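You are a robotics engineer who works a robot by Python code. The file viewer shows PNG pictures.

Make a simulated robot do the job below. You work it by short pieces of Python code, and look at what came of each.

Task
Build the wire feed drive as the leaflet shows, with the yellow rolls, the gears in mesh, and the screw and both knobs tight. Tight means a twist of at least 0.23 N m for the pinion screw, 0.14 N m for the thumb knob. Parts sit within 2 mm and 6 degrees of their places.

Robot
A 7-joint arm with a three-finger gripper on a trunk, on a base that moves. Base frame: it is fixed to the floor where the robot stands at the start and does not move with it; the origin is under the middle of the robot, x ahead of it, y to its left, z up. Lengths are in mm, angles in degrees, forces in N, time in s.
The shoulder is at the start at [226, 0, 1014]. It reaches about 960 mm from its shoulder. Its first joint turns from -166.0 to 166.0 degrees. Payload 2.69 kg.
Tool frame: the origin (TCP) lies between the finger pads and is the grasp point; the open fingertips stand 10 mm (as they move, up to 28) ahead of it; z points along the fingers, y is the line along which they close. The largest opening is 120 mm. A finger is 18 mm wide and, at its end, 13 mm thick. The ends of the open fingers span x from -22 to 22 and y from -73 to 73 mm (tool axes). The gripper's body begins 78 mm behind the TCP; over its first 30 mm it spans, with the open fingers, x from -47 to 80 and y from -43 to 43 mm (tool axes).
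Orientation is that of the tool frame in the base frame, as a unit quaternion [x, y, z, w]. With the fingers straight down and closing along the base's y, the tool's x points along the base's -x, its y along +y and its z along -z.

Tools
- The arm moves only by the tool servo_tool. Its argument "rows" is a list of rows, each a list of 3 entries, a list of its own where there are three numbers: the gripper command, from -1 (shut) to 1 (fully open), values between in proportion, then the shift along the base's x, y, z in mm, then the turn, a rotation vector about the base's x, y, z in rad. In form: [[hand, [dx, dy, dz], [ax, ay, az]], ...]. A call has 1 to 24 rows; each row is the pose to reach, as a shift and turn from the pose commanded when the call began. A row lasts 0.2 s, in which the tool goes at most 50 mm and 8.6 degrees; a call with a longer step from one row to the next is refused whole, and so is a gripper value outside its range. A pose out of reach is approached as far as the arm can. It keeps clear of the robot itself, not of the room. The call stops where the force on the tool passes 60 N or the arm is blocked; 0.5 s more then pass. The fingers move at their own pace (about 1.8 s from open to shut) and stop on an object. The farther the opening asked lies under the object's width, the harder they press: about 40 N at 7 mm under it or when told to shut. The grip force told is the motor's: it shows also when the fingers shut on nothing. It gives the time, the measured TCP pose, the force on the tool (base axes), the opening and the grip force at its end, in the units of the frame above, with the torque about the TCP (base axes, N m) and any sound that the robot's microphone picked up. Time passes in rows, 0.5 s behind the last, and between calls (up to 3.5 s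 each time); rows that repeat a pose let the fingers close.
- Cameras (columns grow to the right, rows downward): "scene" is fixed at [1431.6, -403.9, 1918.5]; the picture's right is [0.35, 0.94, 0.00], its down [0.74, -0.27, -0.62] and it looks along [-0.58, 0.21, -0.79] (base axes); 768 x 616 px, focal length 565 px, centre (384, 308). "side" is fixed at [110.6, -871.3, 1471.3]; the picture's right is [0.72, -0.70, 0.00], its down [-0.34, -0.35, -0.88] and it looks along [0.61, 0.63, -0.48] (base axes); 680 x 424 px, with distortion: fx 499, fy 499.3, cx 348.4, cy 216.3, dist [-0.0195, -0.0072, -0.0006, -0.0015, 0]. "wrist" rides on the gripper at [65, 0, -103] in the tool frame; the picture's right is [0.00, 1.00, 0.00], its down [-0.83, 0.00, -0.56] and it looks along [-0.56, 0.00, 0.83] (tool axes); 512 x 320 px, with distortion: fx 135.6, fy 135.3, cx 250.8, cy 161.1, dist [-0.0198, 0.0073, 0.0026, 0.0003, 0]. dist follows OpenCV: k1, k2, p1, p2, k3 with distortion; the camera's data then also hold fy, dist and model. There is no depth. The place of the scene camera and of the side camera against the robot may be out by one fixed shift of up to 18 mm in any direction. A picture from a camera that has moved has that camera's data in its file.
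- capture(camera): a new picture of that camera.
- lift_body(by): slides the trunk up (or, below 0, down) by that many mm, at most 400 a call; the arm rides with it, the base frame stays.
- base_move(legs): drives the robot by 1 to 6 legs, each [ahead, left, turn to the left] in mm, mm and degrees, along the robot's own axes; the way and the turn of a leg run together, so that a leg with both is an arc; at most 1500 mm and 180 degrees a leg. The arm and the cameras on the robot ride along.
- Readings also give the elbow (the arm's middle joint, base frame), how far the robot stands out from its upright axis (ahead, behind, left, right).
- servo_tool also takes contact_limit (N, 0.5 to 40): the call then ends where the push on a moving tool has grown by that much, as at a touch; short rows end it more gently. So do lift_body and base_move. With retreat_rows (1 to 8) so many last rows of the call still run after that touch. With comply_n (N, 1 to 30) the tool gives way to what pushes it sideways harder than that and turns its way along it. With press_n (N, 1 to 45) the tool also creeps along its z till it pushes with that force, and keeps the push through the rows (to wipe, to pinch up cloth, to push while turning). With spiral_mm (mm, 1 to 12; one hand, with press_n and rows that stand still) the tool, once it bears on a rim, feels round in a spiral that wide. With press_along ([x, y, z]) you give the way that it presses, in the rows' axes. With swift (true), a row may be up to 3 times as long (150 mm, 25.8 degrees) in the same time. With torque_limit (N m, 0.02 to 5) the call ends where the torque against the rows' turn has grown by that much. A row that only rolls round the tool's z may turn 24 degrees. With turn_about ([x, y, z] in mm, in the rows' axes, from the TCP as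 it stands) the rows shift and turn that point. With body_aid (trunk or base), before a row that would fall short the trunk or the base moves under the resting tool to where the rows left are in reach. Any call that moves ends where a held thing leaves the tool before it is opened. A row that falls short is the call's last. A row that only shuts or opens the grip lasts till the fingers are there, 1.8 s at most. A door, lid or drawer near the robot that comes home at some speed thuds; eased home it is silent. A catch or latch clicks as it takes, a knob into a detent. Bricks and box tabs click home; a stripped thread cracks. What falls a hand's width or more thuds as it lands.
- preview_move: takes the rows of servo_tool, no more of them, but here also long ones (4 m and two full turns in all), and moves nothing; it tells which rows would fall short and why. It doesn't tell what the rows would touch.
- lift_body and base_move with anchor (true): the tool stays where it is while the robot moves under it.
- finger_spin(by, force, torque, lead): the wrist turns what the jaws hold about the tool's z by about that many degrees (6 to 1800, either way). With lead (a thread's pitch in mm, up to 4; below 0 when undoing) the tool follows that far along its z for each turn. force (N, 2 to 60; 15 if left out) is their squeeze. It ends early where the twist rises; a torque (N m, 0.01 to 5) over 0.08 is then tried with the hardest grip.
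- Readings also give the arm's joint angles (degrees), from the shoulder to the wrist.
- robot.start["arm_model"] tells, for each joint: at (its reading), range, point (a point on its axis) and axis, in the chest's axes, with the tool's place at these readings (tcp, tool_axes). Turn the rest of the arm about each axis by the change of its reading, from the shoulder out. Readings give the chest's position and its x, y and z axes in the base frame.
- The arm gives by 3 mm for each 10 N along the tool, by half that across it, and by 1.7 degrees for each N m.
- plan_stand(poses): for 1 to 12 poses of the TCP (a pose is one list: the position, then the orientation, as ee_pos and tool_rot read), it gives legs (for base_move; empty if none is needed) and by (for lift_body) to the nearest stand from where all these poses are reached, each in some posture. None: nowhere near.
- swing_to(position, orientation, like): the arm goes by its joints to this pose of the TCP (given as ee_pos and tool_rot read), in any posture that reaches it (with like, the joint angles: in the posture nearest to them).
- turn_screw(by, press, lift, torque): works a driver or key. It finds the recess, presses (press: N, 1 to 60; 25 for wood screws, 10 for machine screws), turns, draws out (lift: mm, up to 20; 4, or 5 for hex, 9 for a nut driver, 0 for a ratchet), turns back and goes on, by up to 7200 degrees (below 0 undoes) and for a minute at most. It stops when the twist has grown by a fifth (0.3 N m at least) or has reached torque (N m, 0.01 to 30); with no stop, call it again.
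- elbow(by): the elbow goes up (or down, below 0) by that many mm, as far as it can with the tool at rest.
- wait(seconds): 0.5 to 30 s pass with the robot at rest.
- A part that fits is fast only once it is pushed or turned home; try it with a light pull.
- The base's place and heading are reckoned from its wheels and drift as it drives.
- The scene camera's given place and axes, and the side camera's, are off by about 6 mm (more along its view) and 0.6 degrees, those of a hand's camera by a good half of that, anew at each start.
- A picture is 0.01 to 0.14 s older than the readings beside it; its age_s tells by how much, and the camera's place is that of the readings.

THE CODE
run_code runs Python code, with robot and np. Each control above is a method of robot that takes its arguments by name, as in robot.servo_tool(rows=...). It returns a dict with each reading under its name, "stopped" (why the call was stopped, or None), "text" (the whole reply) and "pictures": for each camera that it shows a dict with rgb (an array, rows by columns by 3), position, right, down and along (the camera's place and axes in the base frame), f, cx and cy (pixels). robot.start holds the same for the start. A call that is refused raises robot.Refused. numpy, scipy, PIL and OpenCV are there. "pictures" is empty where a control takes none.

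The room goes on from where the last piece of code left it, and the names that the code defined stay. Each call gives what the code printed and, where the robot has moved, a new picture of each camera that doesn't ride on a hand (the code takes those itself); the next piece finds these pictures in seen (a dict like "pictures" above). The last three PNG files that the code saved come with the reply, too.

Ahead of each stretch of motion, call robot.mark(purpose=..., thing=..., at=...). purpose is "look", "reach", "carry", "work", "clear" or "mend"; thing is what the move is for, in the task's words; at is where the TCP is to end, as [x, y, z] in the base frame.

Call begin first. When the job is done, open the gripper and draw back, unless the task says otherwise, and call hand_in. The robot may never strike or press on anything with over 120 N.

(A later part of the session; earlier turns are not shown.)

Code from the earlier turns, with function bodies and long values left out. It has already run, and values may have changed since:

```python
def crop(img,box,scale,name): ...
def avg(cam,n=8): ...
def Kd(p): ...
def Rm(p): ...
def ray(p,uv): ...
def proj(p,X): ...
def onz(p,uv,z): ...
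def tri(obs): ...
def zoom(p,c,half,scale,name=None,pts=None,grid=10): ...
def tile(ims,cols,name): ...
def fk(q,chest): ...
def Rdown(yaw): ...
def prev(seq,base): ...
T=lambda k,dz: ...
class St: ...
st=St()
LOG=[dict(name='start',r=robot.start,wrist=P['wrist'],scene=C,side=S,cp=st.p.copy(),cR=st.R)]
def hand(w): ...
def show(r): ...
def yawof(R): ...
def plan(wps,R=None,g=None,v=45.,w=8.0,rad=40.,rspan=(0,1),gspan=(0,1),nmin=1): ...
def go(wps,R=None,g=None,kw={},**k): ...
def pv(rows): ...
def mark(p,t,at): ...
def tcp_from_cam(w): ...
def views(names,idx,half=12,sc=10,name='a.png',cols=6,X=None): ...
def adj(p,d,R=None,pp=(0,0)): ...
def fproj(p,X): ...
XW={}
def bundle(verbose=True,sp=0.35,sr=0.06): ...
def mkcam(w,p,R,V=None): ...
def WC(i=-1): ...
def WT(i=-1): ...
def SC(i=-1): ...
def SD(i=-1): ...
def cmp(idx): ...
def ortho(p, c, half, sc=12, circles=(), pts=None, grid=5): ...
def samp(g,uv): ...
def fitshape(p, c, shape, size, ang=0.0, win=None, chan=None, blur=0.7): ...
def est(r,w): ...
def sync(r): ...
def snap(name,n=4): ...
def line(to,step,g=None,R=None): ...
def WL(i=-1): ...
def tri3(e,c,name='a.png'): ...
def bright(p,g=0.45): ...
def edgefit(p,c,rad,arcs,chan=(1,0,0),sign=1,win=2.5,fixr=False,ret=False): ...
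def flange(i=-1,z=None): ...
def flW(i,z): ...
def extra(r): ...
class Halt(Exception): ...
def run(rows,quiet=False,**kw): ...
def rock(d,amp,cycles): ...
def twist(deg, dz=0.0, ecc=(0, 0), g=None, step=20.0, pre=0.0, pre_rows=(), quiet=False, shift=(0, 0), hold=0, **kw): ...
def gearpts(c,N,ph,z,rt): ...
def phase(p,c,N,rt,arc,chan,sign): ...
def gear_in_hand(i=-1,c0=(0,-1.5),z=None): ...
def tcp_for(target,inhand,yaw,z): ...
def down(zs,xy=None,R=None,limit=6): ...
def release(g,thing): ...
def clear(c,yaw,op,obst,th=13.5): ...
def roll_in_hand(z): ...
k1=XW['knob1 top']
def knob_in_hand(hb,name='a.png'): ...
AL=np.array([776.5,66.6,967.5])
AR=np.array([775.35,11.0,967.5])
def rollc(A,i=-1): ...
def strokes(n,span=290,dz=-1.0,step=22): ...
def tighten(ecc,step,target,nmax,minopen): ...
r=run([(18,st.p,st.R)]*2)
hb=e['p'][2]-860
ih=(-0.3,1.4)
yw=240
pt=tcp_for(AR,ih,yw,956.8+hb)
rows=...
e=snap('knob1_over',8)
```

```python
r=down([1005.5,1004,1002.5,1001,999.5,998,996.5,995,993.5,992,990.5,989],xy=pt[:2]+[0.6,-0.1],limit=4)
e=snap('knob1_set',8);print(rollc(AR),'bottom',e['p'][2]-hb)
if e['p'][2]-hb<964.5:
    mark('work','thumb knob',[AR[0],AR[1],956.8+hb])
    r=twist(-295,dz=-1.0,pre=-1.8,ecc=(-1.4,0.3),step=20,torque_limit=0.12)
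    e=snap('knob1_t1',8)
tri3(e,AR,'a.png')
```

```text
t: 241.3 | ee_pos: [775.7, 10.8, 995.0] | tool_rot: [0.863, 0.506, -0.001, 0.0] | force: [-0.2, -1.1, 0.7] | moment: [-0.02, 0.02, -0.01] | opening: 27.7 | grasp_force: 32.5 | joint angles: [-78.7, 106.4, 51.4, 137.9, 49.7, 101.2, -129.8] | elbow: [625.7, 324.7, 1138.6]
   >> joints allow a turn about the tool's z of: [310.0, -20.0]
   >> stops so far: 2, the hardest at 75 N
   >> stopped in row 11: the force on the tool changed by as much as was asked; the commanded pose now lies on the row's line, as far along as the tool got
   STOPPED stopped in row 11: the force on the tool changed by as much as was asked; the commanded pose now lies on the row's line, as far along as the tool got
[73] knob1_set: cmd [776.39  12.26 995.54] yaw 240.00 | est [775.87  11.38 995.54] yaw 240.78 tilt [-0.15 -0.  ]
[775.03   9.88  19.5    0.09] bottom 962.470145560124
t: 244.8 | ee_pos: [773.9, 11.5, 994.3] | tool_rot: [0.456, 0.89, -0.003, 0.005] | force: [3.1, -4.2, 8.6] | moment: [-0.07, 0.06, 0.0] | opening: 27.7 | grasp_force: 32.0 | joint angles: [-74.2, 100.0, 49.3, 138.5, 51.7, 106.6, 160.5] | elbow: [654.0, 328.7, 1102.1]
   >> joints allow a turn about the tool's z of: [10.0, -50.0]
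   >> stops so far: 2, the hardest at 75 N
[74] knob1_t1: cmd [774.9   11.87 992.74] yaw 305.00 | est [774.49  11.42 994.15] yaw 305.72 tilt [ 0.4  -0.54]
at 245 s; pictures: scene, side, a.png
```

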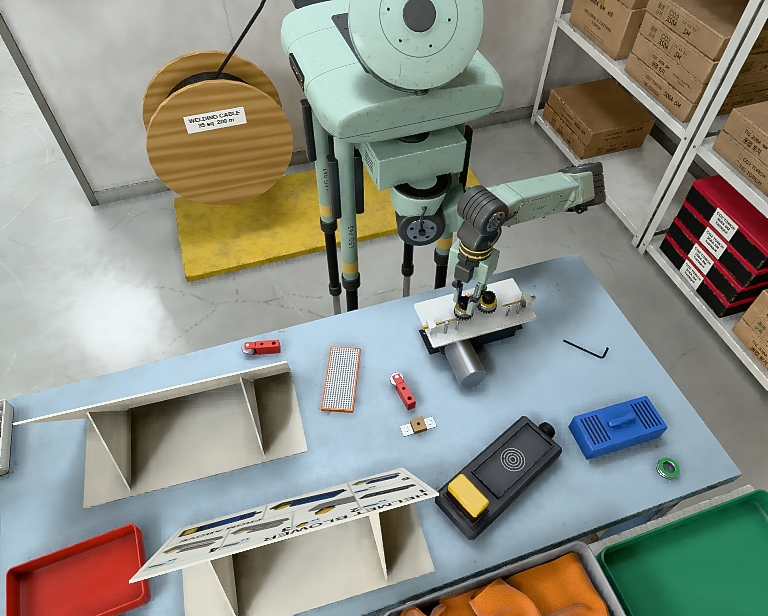

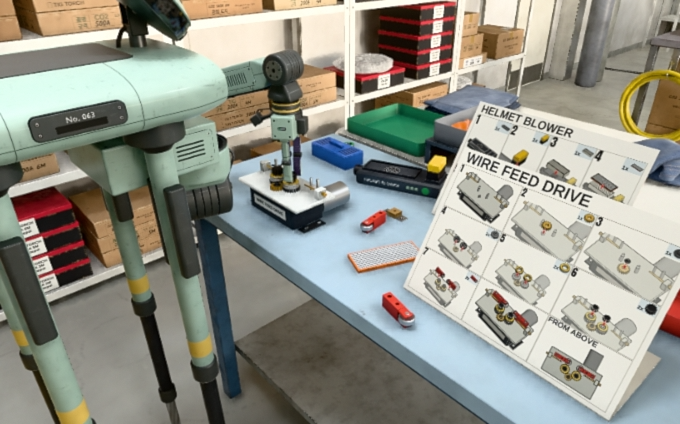

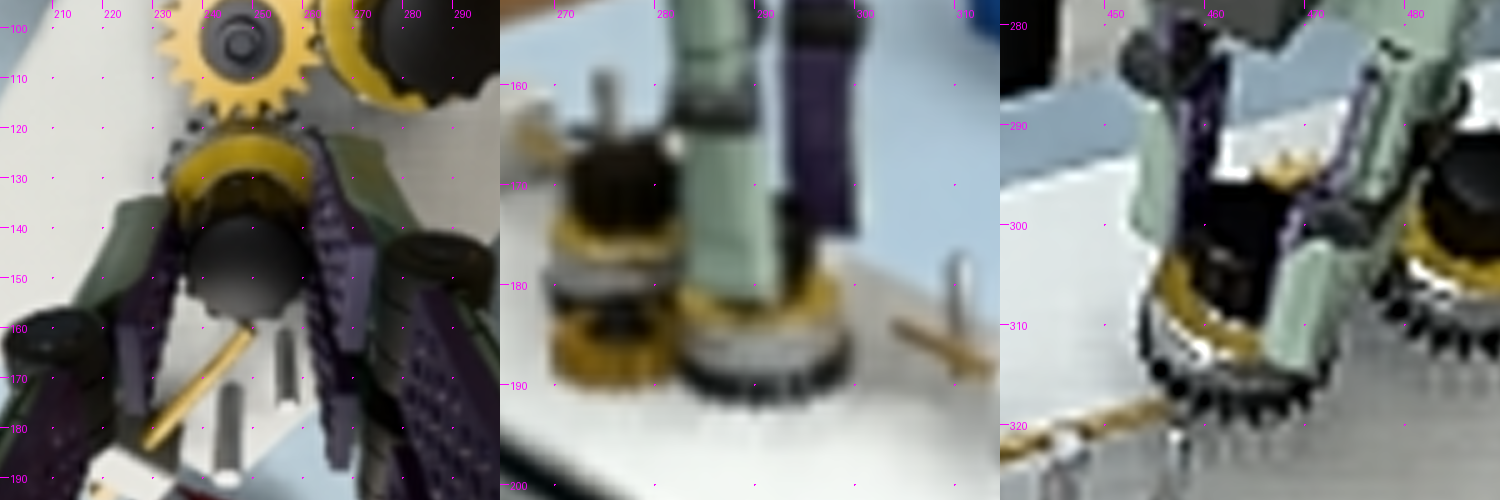

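```python
c=np.array([776.0,10.6]);sh=c-(st.p+st.R.apply([0,0.4,0]))[:2]
r=twist(295,ecc=(0,0.4),g=34,pre_rows=[34],step=23,quiet=True,shift=sh,dz=0.5)
assert np.linalg.norm(r['force'])<4
r=twist(-295,dz=-1.0,ecc=(0,0.4),g=19,pre_rows=[19],step=22,torque_limit=0.12)
if not r['stopped']: r=strokes(2,span=295)
if not r['stopped']: r=strokes(3,span=295,step=17)
e=snap('knob1_seat',8)
tile([zoom(bright(LOG[i]['wrist'],.6),(249,138),26,10,grid=5) for i in (69,-1)]+[zoom(LOG[i]['side'],(284,178),16,16,grid=5) for i in (-2,-1)],2,'a.png')
```

```text
t: 252.8 | ee_pos: [774.2, 10.4, 990.1] | tool_rot: [0.458, 0.889, 0.002, 0.0] | force: [2.9, 0.2, 0.0] | moment: [0.0, -0.03, 0.03] | opening: 27.2 | grasp_force: 38.8 | joint angles: [-73.5, 99.7, 50.0, 138.9, 52.2, 107.0, 160.1] | elbow: [656.8, 331.6, 1099.2]
   >> joints allow a turn about the tool's z of: [20.0, -50.0]
   >> stops so far: 2, the hardest at 75 N
0 cmd z 991.24 est [775.01  10.16 990.88] [0.5, 0.6, 0.5] [0.18, -0.02, 0.04] 27.3 160.7 []
1 cmd z 990.24 est [775.27   9.78 988.35] [3.8, -0.2, 0.4] [0.01, 0.02, 0.02] 27.3 160.5 []
   turned 245.7
0 cmd z 989.01 est [775.38   9.58 989.01] [0.3, 0.4, 0.5] [-0.03, -0.01, -0.15] 27.4 115.2 ['stopped in row 18: the torque grew by the amount asked; the commanded pose is now the measured one']
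[75] knob1_seat: cmd [775.38   9.58 989.01] yaw 354.28 | est [775.38   9.58 989.01] yaw 354.28 tilt [0.06 0.23]
at 277 s; pictures: scene, side, a.png
```

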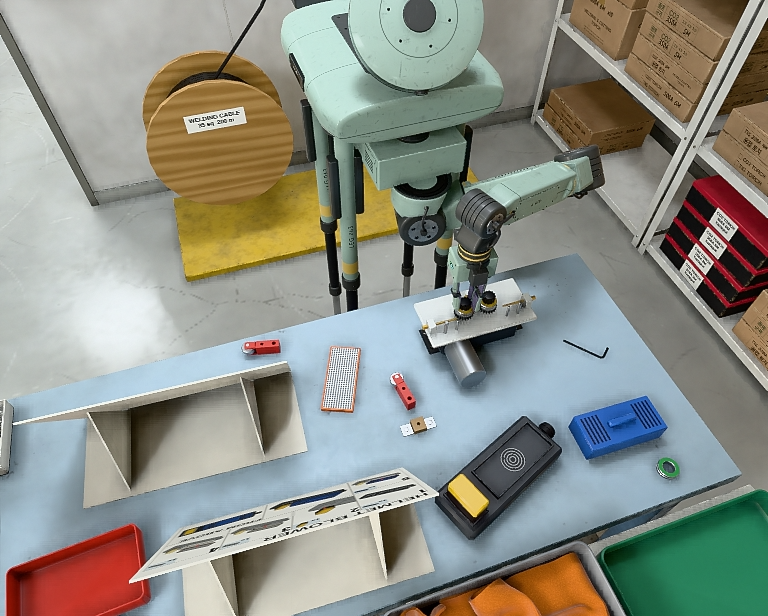

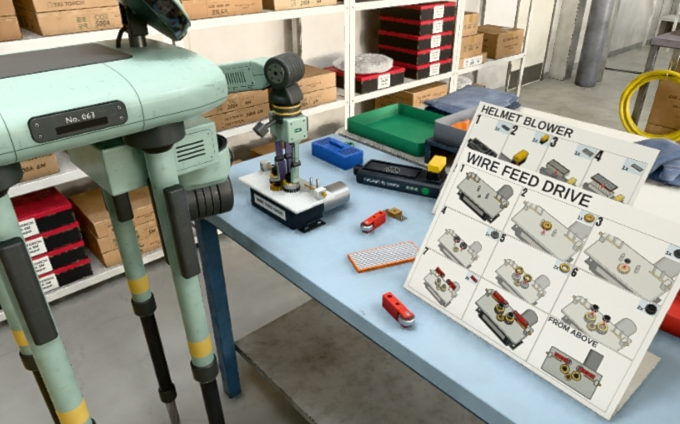

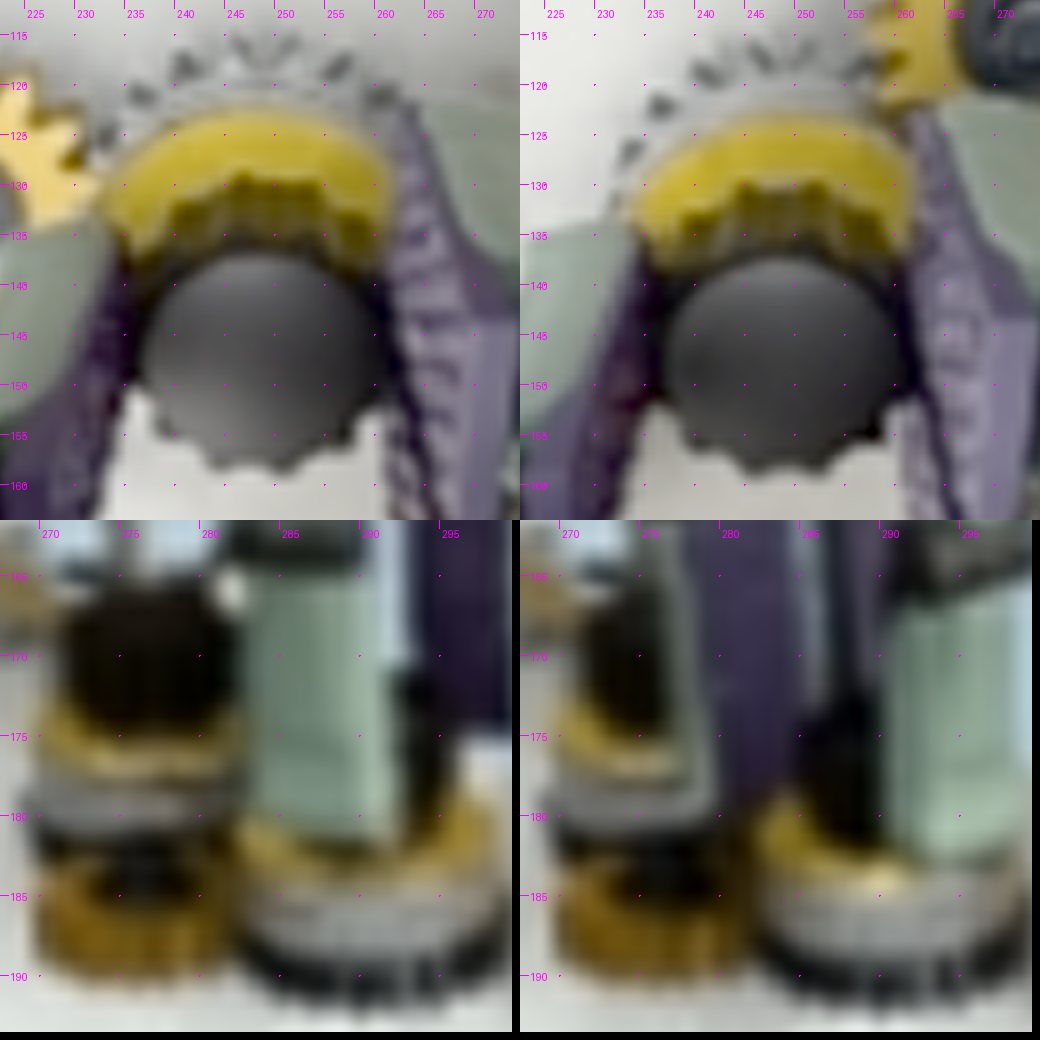

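```python
tighten((0,0.4),5,0.25,5,20)
assert st.r['moment'][2]>0.2
e=snap('knob1_tight',8)
release(35,'thumb knob')
A1b,A1s,A1r=XW['arm1 big'],XW['arm1 small'],XW['arm1 rivet'];print(A1b,A1s,A1r)
d=A1b-A1r;ya=np.degrees(np.arctan2(d[1],d[0]));c=(A1b+A1s)/2;print(ya,c)
rows=plan([st.p+[0,0,40],(740,-170,1018),(c[0],c[1]+25,990),(c[0],c[1],960),(c[0],c[1],932)],R=360+ya,g=36,rspan=(0.05,0.85),rad=30)
pv(rows)
mark('reach','pressure arm',[c[0],c[1],908])
run(rows)
e=snap('arm1_near',12)
def holes(w,b,s):
    fb=edgefit(w,b,4.6,[(0,360)],chan=(1,0,0),win=2.6);fs=edgefit(w,s,3.6,[(0,360)],chan=(1,0,0),win=2.4)
    d=fs[:2]-fb[:2];print('big',fb,'small',fs,'dist',round(np.linalg.norm(d),2),'angle',round(np.degrees(np.arctan2(d[1],d[0])),2));return fb,fs
fb,fs=holes(WC(),A1b,A1s)
tile([zoom(bright(e['wrist'],.8),(249,120),50,7),ortho(bright(WC(),.8),A1s,50,7,pts=[fb,fs],grid=10)],2,'a.png')
```

```text
0 0.23 [-0.01, 0.0, 0.23] [1.5, 2.4, 0.8] 27.4 39.0 349.9 119.7 []
1 0.25 [-0.02, 0.03, 0.25] [0.5, 3.7, -0.5] 27.4 38.2 345.2 123.4 []
[76] knob1_tight: cmd [775.31   9.6  989.01] yaw 344.28 | est [775.72   9.49 989.05] yaw 345.18 tilt [0.14 0.15]
release [0.9, -0.2, 0.0] 35.3 0.2
[ 680.99 -397.91  889.15] [ 674.78 -422.21  888.72] [ 667.38 -452.32  889.07]
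75.9563238083682 [ 677.89 -410.06  888.93]
every row is in reach
t: 282.7 | ee_pos: [676.7, -409.5, 932.3] | tool_rot: [-0.617, 0.787, 0.0, -0.001] | force: [0.6, 0.4, 0.2] | moment: [0.07, 0.01, 0.0] | opening: 35.3 | grasp_force: 0.1 | joint angles: [10.5, 110.2, 79.9, 112.4, 67.6, 91.1, -21.1] | elbow: [856.1, -93.2, 1149.2]
   >> joints allow a turn about the tool's z of: [200.0, -150.0]
   >> stops so far: 2, the hardest at 75 N
[77] arm1_near: cmd [ 677.89 -410.06  932.  ] yaw 75.96 | est [ 678.06 -409.16  931.92] yaw 76.24 tilt [-0.04 -0.08]
big [ 681.45 -397.74    4.26    0.08] small [ 675.19 -422.56    3.38    0.  ] dist 25.59 angle -104.15
at 283 s; pictures: scene, side, a.png
```

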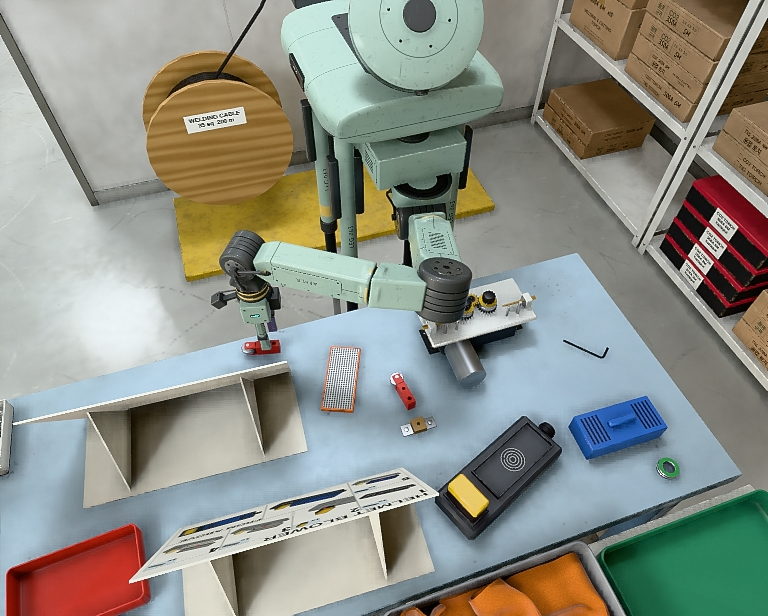

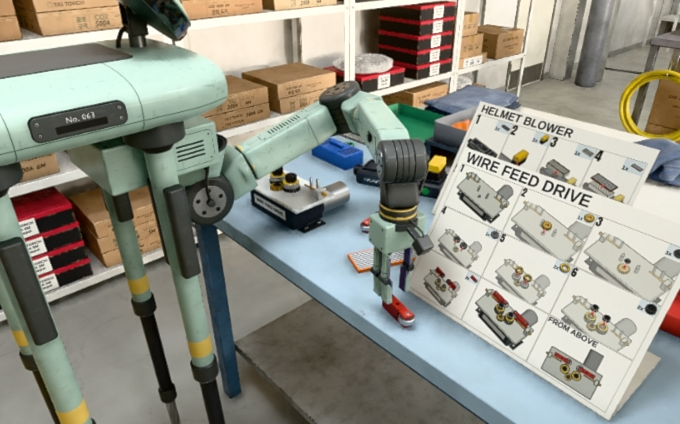

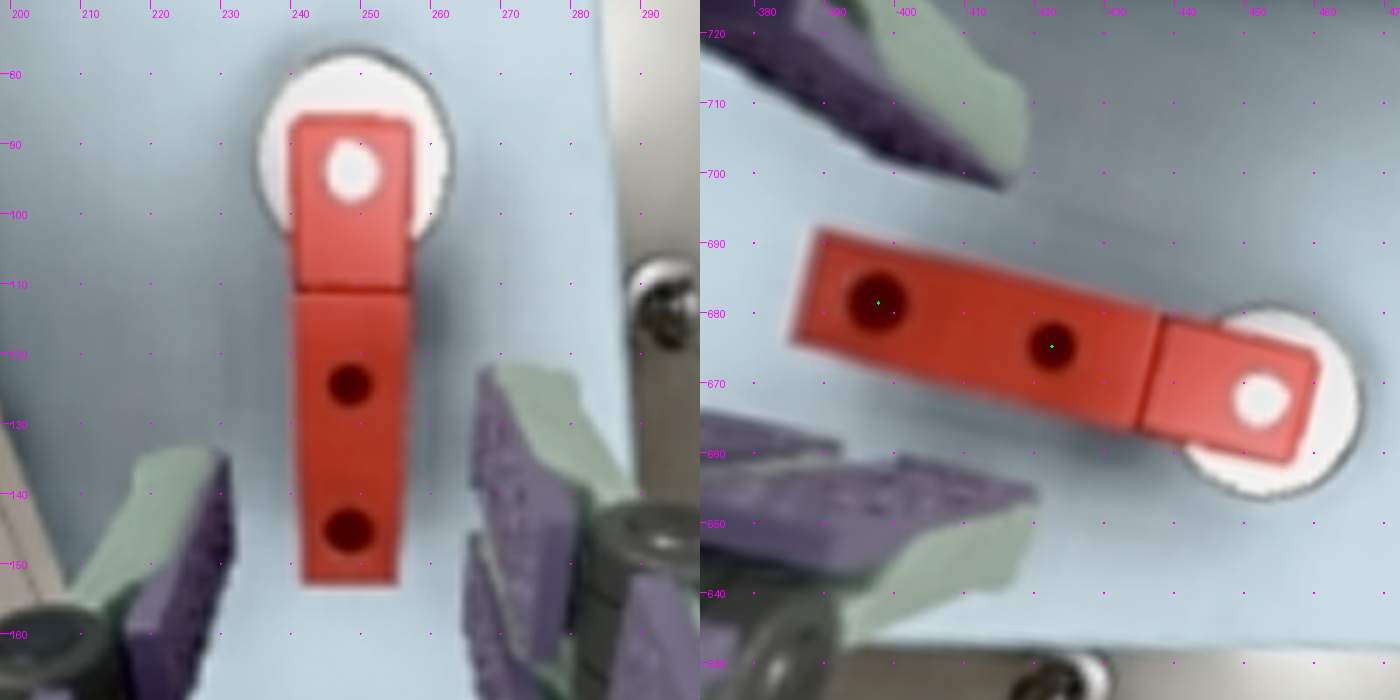

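```python
r=run(line([678.3,-410.9,908.8],6),contact_limit=6,quiet=True)
assert not r['stopped']
r=run([(8,st.p,st.R)]*2)
assert 14<r['opening']<19
e=snap('arm1_grip',12)
hb=e['p'][2]-860;za=888.3-e['p'][2]
fb,fs=holes(WL(),[0,13,za],[0,-13,za])
print(XW['pLb'],XW['pLs'],XW['pRs'],XW['pRb'])
Pp=np.array([XW[k][:2] for k in ['pLb','pLs','pRs','pRb']]);cc=Pp.mean(0);u=np.linalg.svd(Pp-cc)[2][0];u=u*np.sign(u[1]);print(cc,u,np.degrees(np.arctan2(u[1],u[0])),(Pp-cc)@u)
tile([zoom(bright(e['wrist'],.8),(249,125),50,7),ortho(bright(WL(),.8),[0,-15,za],50,7,pts=[fb,fs],grid=10)],2,'a.png')
```

```text
t: 285.2 | ee_pos: [677.4, -410.9, 908.6] | tool_rot: [-0.617, 0.787, 0.001, -0.001] | force: [0.1, 0.0, -0.1] | moment: [-0.03, 0.03, 0.0] | opening: 17.9 | grasp_force: 39.0 | joint angles: [10.8, 108.8, 82.4, 113.5, 69.7, 89.2, -21.6] | elbow: [858.5, -96.5, 1134.5]
   >> mean force: [-0.08, 0.09, 0.13]
   >> joints allow a turn about the tool's z of: [190.0, -150.0]
   >> stops so far: 2, the hardest at 75 N
[78] arm1_grip: cmd [ 678.3 -410.9  908.8] yaw 75.96 | est [ 678.32 -410.42  908.69] yaw 76.22 tilt [-0.12 -0.  ]
big [ 0.06 14.17  4.29  0.09] small [  0.27 -11.85   3.46   0.08] dist 26.03 angle -89.56
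[814.11 122.31 971.17] [813.86  96.79 965.13] [811.25 -21.21 965.45] [810.3  -47.29 972.05]
[812.38  37.65] [0.02 1.  ] 88.71929554636696 [ 84.68  59.16 -58.87 -84.97]
at 285 s; pictures: scene, side, a.png
```

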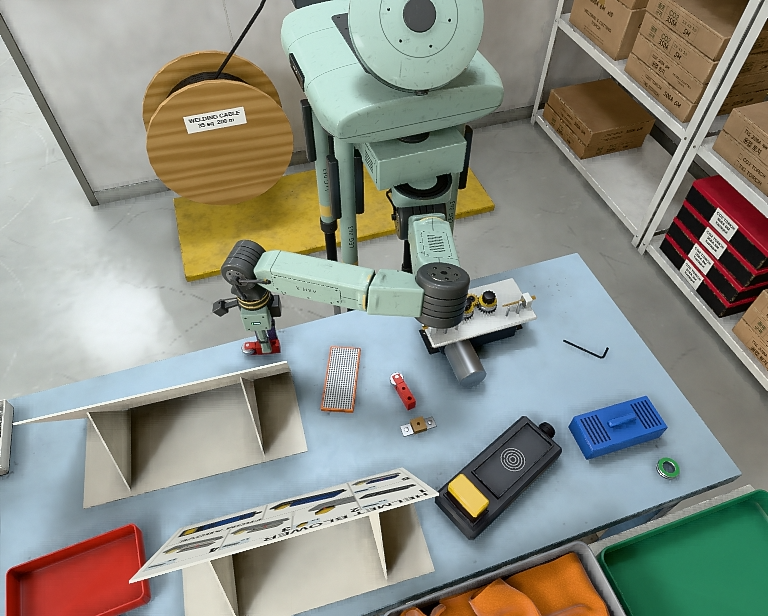

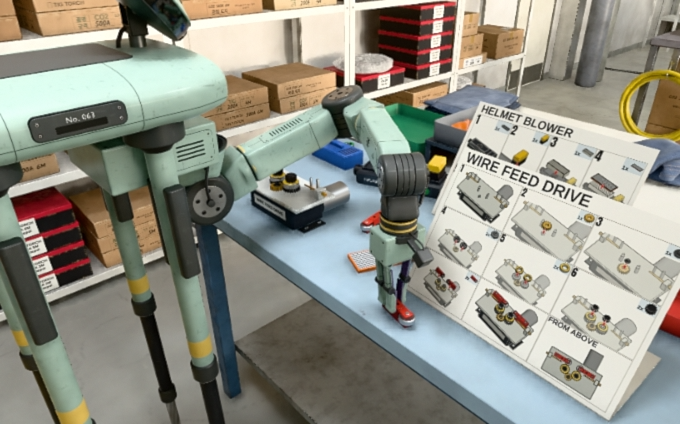

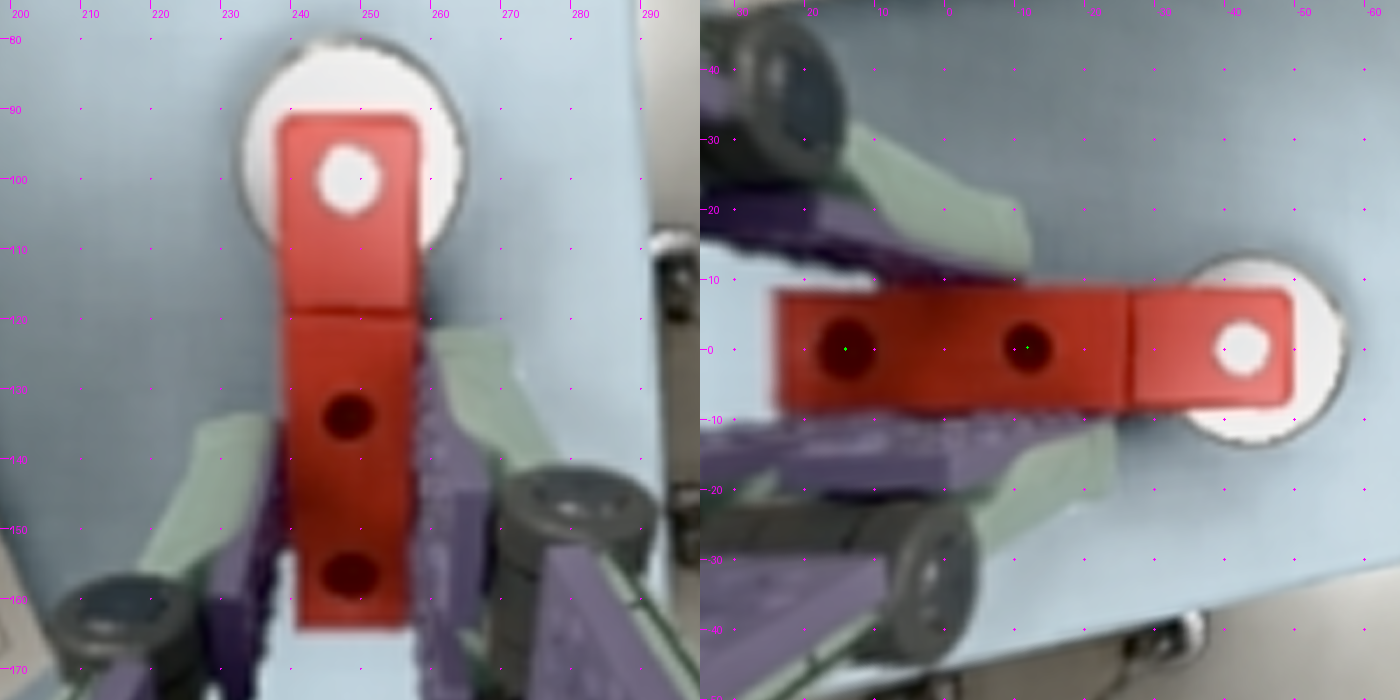

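```python
PC=np.array([812.3,37.65]);U=np.array([np.cos(np.radians(88.72)),np.sin(np.radians(88.72))])
pt=tcp_for(PC+85*U,fb,88.72,934.8+hb)
rows=plan([np.r_[st.p[:2]+[2,12],990],(770,-150,1045),np.r_[pt[:2],1046],np.r_[pt[:2],977+hb]],R=88.45,rad=30,v=40,rspan=(0.2,0.9));pv(rows)
mark('carry','pressure arm',pt)
run(rows)
e=snap('arm1_over',12);print('target',pt)
fb2,fs2=holes(WL(),[0,13,za],[0,-13,za])
fsn=edgefit(WC(),[753.3,38.8,946.2],8.7,[(0,360)],chan=(1,0,-1),sign=1);print('flange',fsn)
tile([zoom(e['wrist'],(262,115),70,4.5),zoom(e['side'],(278,160),21,15,grid=5),zoom(e['scene'],(513,300),26,12,grid=5)],3,'a.png')
```

```text
every row is in reach
t: 289.7 | ee_pos: [812.4, 108.2, 1026.9] | tool_rot: [-0.7, 0.714, 0.0, -0.001] | force: [0.2, -0.3, -1.0] | moment: [0.03, 0.01, -0.04] | opening: 17.9 | grasp_force: 38.4 | joint angles: [-90.0, 106.8, 53.9, 126.3, 53.6, 106.4, 43.9] | elbow: [561.2, 336.3, 1139.5]
   >> joints allow a turn about the tool's z of: [130.0, -20.0]
   >> stops so far: 2, the hardest at 75 N
[79] arm1_over: cmd [ 813.82  108.46 1025.69] yaw 88.45 | est [ 812.53  108.73 1027.22] yaw 88.86 tilt [-0.09 -0.13]
target [813.82 108.46 983.49]
big [ 0.12 14.09  4.21  0.09] small [  0.3  -11.87   3.43   0.08] dist 25.96 angle -89.58
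flange [753.64  38.87   8.31   0.15]
at 290 s; pictures: scene, side, a.png
```

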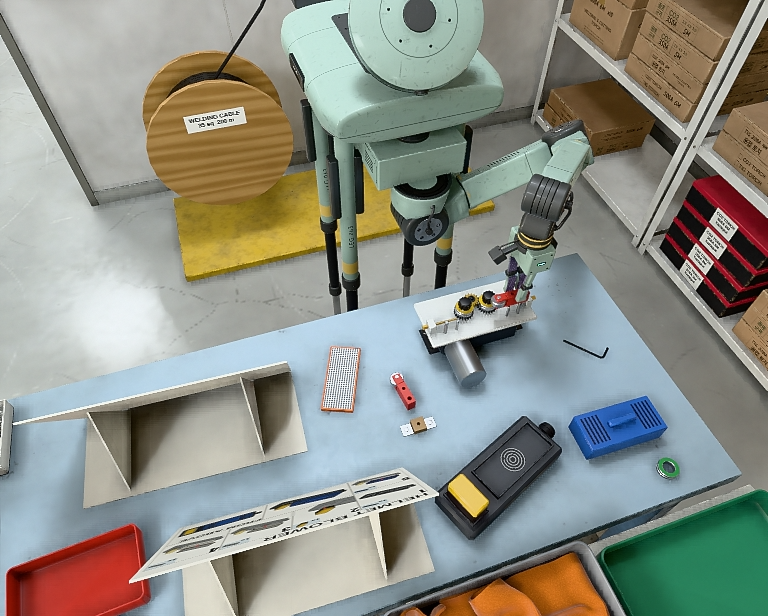

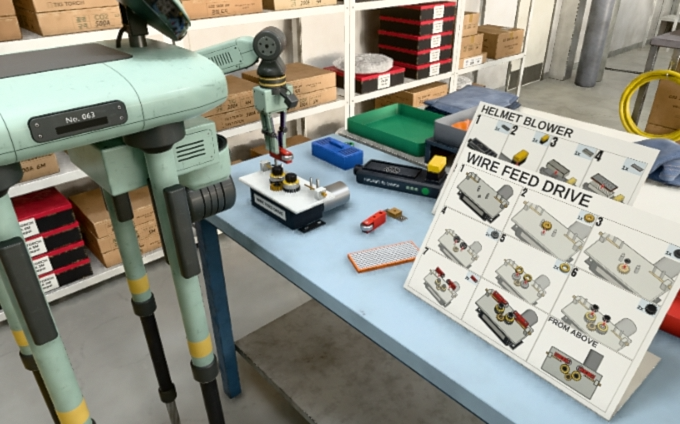

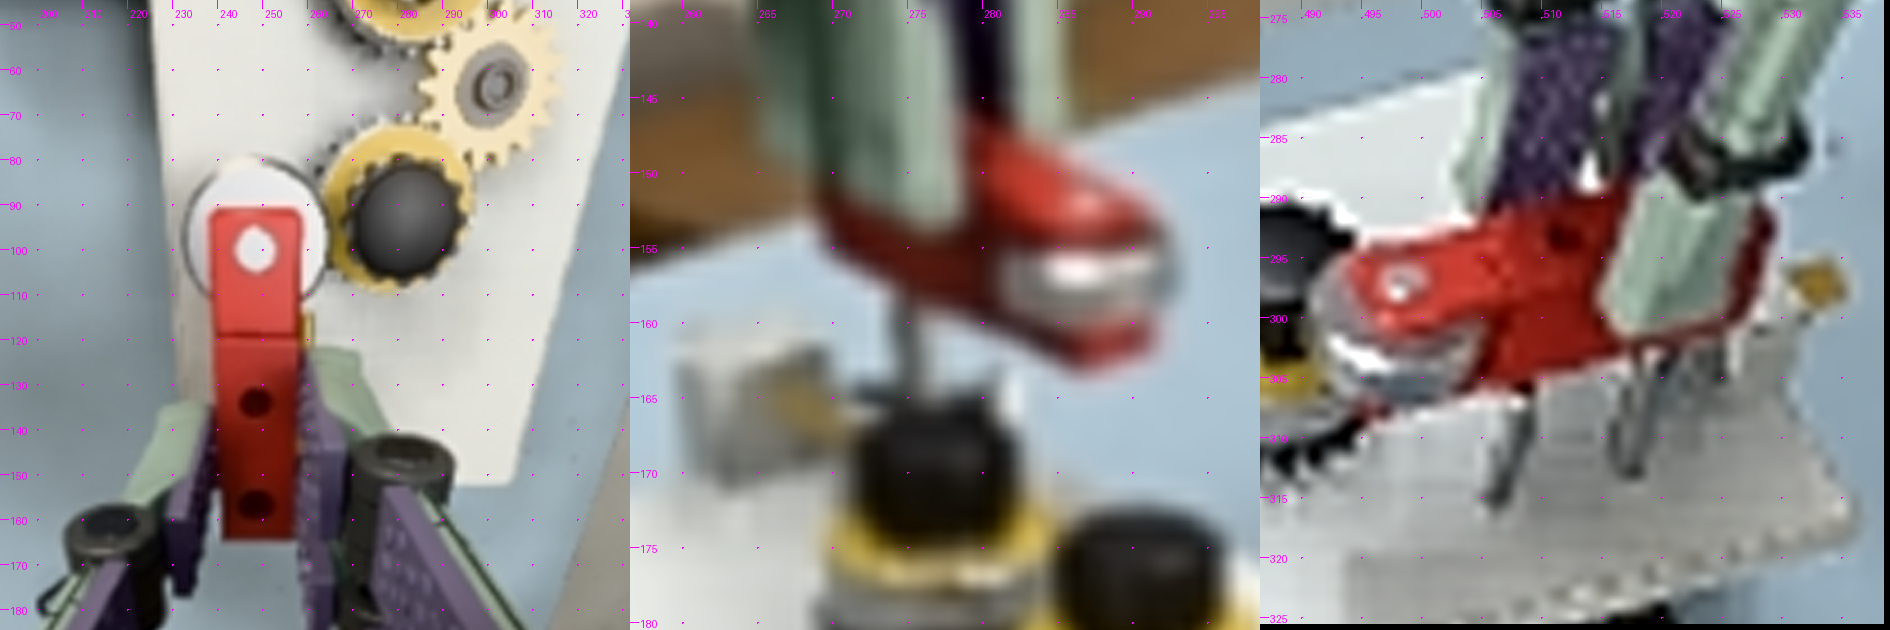

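```python
r=down([1024,1022],xy=pt[:2]+[1.1,-0.1],R=Rdown(88.35))
e=snap('arm1_close',8)
fsn=edgefit(WC(),[753.3,38.8,946.2],8.5,[(0,360)],chan=(1,0,-1),sign=1);print('flange',fsn)
err=pt[:2]-(e['p'][:2]-(fsn[:2]-[753.25,38.8]));print('err',err)
corr=np.clip(0.7*err,-1,1) if np.linalg.norm(err)>0.4 else np.zeros(2)
r=down([1020.5,1019,1017,1015,1013,1010,1006,1002,998,994,990,987,985,983.5,982,980.5,979,977.5],xy=st.p[:2]+corr)
e=snap('arm1_down',8);print('bottom',e['p'][2]-hb)
holes(WL(),[0,13,za],[0,-13,za])
tile([zoom(e['wrist'],(262,125),55,5.5),zoom(e['side'],(278,165),21,14,grid=5),zoom(e['scene'],(510,305),26,11,grid=5)],3,'a.png')
```

```text
t: 290.5 | ee_pos: [812.6, 108.1, 1022.9] | tool_rot: [-0.7, 0.714, -0.001, -0.001] | force: [1.0, -0.6, -1.0] | moment: [0.02, 0.0, 0.01] | opening: 17.9 | grasp_force: 38.5 | joint angles: [-89.9, 106.5, 54.5, 126.7, 54.2, 106.1, 43.9] | elbow: [562.1, 338.0, 1138.7]
   >> joints allow a turn about the tool's z of: [130.0, -20.0]
   >> stops so far: 2, the hardest at 75 N
[80] arm1_close: cmd [ 814.92  108.36 1022.  ] yaw 88.35 | est [ 813.39  108.63 1023.09] yaw 88.82 tilt [-0.11 -0.2 ]
flange [752.78  38.51   8.31   0.09]
err [-0.04 -0.46]
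t: 294.4 | ee_pos: [815.2, 108.2, 983.8] | tool_rot: [-0.701, 0.714, 0.0, -0.001] | force: [1.0, -0.1, 0.4] | moment: [0.05, 0.02, 0.01] | opening: 17.9 | grasp_force: 38.3 | joint angles: [-92.5, 107.1, 59.9, 130.8, 57.0, 99.8, 45.4] | elbow: [546.8, 338.9, 1141.5]
   >> joints allow a turn about the tool's z of: [130.0, -20.0]
   >> stops so far: 2, the hardest at 75 N
   >> stopped in row 17: the force on the tool changed by as much as was asked; the commanded pose now lies on the row's line, as far along as the tool got
   STOPPED stopped in row 17: the force on the tool changed by as much as was asked; the commanded pose now lies on the row's line, as far along as the tool got
[81] arm1_down: cmd [814.89 108.04 984.4 ] yaw 88.35 | est [814.94 108.48 984.4 ] yaw 88.91 tilt [-0.1  -0.06]
bottom 935.7088262460727
big [ 0.8  14.06  5.88  0.42] small [  0.04 -11.81   3.91   0.08] dist 25.89 angle -91.68
at 294 s; pictures: scene, side, a.png
```

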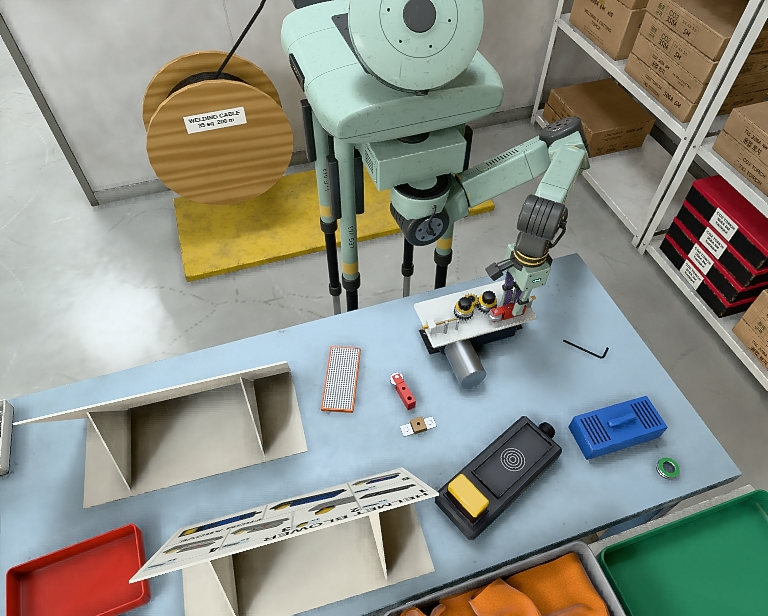

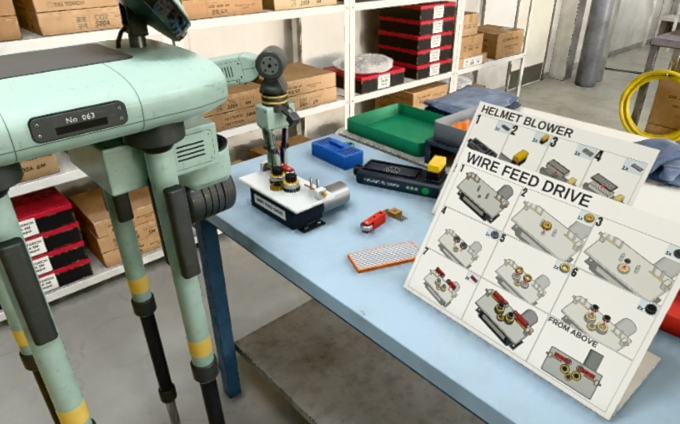

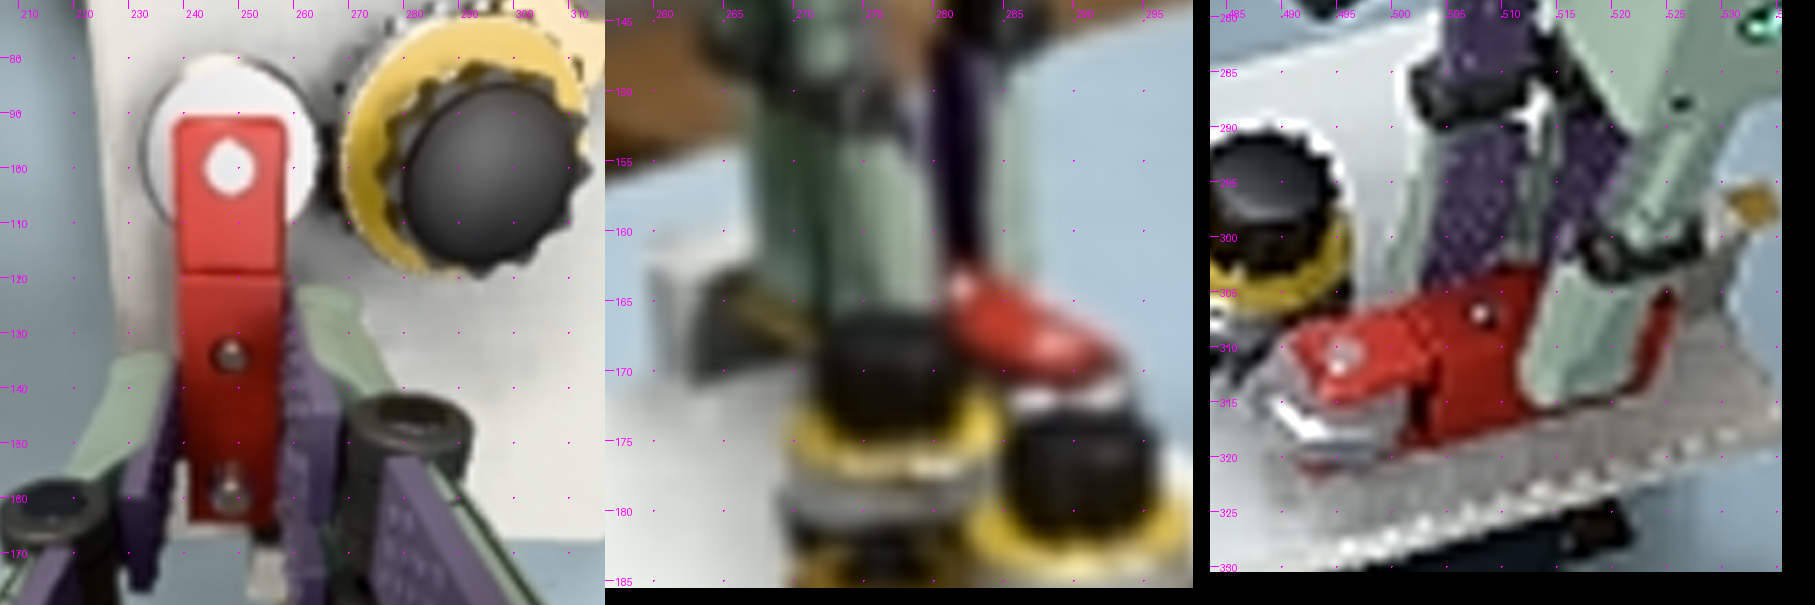

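```python
release(25,'pressure arm')
A2b,A2s,A2r=XW['arm2 big'],XW['arm2 small'],XW['arm2 rivet']
d=A2r-A2b;ya=np.degrees(np.arctan2(d[1],d[0]))%360;c=(A2b+A2s)/2;print(ya,c)
rows=plan([st.p+[0,0,42],(c[0]-5,c[1]+30,1000),(c[0],c[1],960),(c[0],c[1],932)],R=ya-0.4,g=36,gspan=(0.2,1),rspan=(0.1,0.9),rad=25)
pv(rows)
mark('reach','pressure arm',[c[0],c[1],908])
run(rows)
e=snap('arm2_near',12)
fb,fs=holes(WC(),A2b,A2s)
tile([zoom(bright(e['wrist'],.8),(249,145),50,7),ortho(bright(WC(),.8),A2s,50,7,pts=[fb,fs],grid=10)],2,'a.png')
```

```text
release [-0.1, 0.1, 0.1] 25.0 0.2
187.00498363615358 [ 895.95 -167.05  888.31]
every row is in reach
t: 299.4 | ee_pos: [896.5, -167.2, 932.2] | tool_rot: [0.998, 0.06, 0.001, 0.0] | force: [0.1, 0.2, 0.2] | moment: [0.01, 0.0, 0.0] | opening: 35.8 | grasp_force: 0.1 | joint angles: [-39.2, 110.7, 77.4, 118.9, 66.1, 90.6, -88.8] | elbow: [809.6, 182.9, 1149.8]
   >> joints allow a turn about the tool's z of: [260.0, -90.0]
   >> stops so far: 2, the hardest at 75 N
[82] arm2_near: cmd [ 895.95 -167.05  932.  ] yaw 186.60 | est [ 896.49 -166.8   932.46] yaw 186.83 tilt [0.15 0.03]
big [ 909.59 -165.23    4.32    0.08] small [ 883.91 -168.39    3.39    0.09] dist 25.88 angle -172.99
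at 299 s; pictures: scene, side, a.png
```

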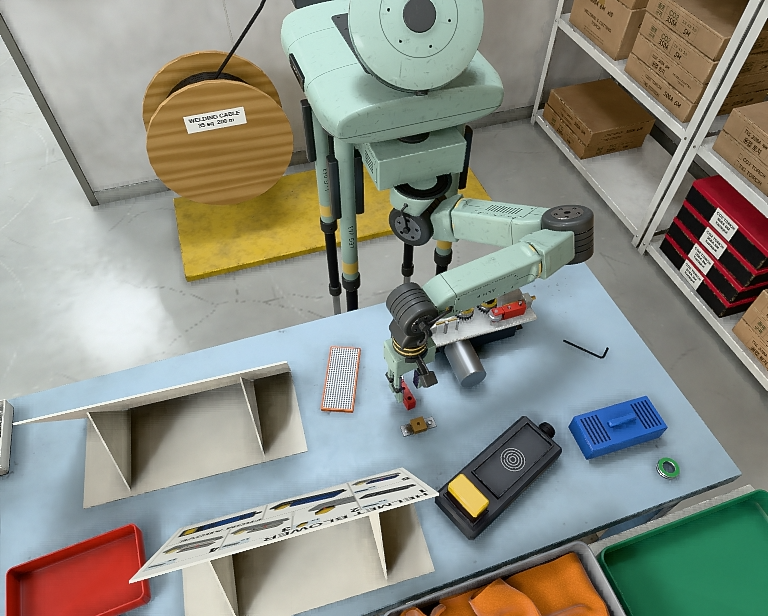

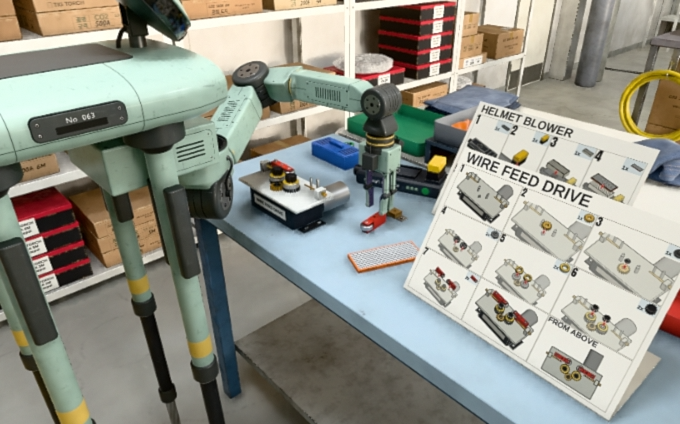

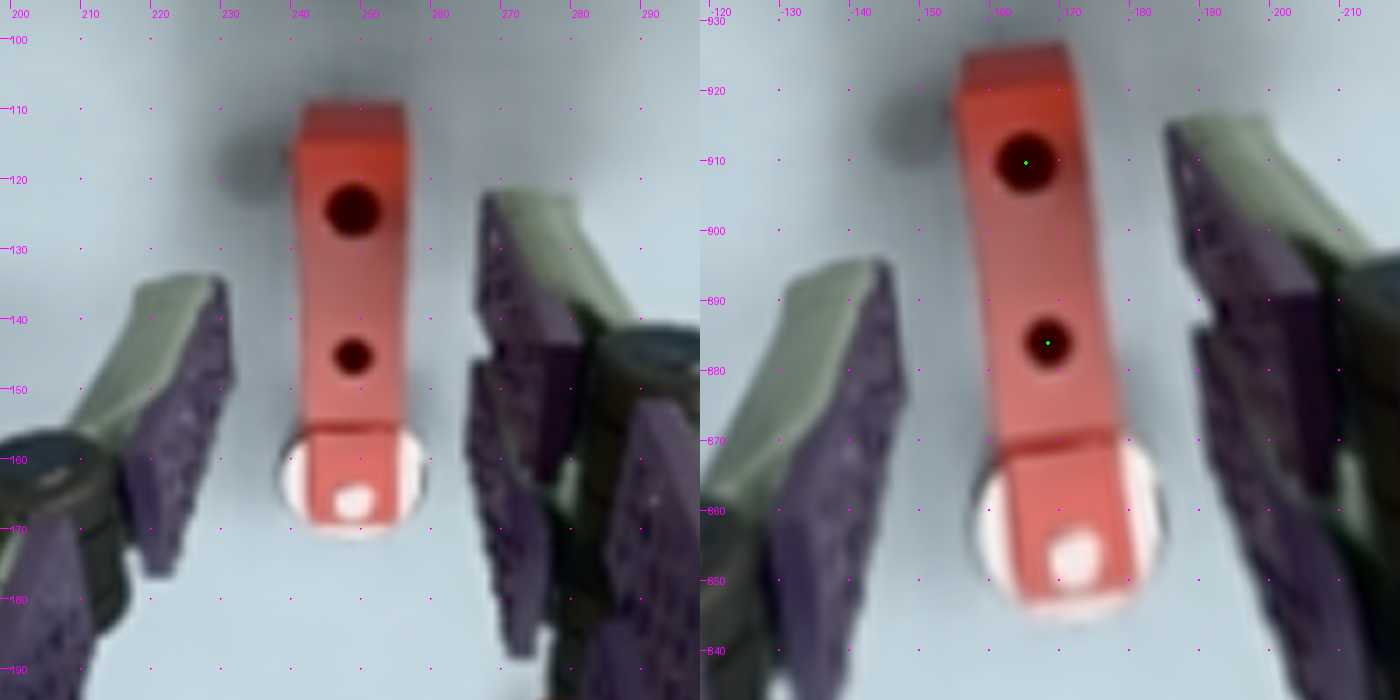

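```python
r=run(line([895.8,-167.0,908.7],6),contact_limit=6,quiet=True)
assert not r['stopped']
r=run([(8,st.p,st.R)]*2)
assert 14<r['opening']<19
e=snap('arm2_grip',12)
hb=e['p'][2]-860;za=888.3-e['p'][2]
fb,fs=holes(WL(),[0,-13,za],[0,13,za])
assert abs(np.linalg.norm(fb[:2]-fs[:2])-26)<0.7
pt=tcp_for(PC-85*U,fb,88.72,934.8+hb)+[0.4,0,0]
rows=plan([np.r_[st.p[:2]+[-3,6],1005],np.r_[pt[:2]+[15,-25],1046],np.r_[pt[:2],1044],np.r_[pt[:2],976+hb]],R=88.35,rad=25,v=40,rspan=(0.2,0.88));pv(rows)
mark('carry','pressure arm',pt)
run(rows)
e=snap('arm2_over',12);print('target',pt)
fb2,fs2=holes(WL(),[0,-13,za],[0,13,za])
def markers(i=-1):
    w=WC(i);ex=np.array([U[1],-U[0]])
    Q=[np.r_[PC+s*U-15.5*ex,951.3] for s in (-53.7,-70,-90,-120,-125)]
    return fproj(w,np.array(Q))
tile([zoom(e['wrist'],(262,125),70,4.5,pts=markers()),zoom(e['side'],(312,172),21,15,grid=5),zoom(e['scene'],(455,315),26,12,grid=5)],3,'a.png')
```

```text
t: 301.9 | ee_pos: [894.9, -166.2, 910.8] | tool_rot: [0.998, 0.06, 0.001, 0.0] | force: [0.7, -0.3, -0.3] | moment: [0.0, -0.01, -0.02] | opening: 17.7 | grasp_force: 40.7 | joint angles: [-39.2, 109.4, 79.9, 120.6, 68.4, 88.4, -89.6] | elbow: [815.7, 185.0, 1140.2]
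   >> mean force: [0.06, -0.13, -0.03]
   >> joints allow a turn about the tool's z of: [260.0, -90.0]
   >> stops so far: 2, the hardest at 75 N
[83] arm2_grip: cmd [ 895.8 -167.   908.7] yaw 186.60 | est [ 895.18 -165.77  910.06] yaw 186.81 tilt [0.15 0.03]
big [  0.18 -13.93   4.38   0.07] small [ 0.09 12.07  3.46  0.08] dist 26.0 angle 90.2
every row is in reach
t: 307.6 | ee_pos: [809.2, -31.6, 1026.9] | tool_rot: [-0.699, 0.716, 0.001, -0.003] | force: [-0.2, -0.2, -1.5] | moment: [-0.02, 0.02, 0.0] | opening: 17.7 | grasp_force: 39.9 | joint angles: [-64.9, 107.6, 52.0, 129.4, 50.8, 105.1, 15.4] | elbow: [698.2, 294.3, 1147.2]
   >> joints allow a turn about the tool's z of: [160.0, -40.0]
   >> stops so far: 2, the hardest at 75 N
[84] arm2_over: cmd [ 810.94  -33.4  1026.06] yaw 88.35 | est [ 809.9   -31.79 1026.4 ] yaw 88.65 tilt [-0.26 -0.16]
target [810.94 -33.4  984.86]
big [  0.3  -14.15   4.41   0.09] small [ 0.11 11.93  3.37  0.09] dist 26.08 angle 90.42
at 308 s; pictures: scene, side, a.png
```

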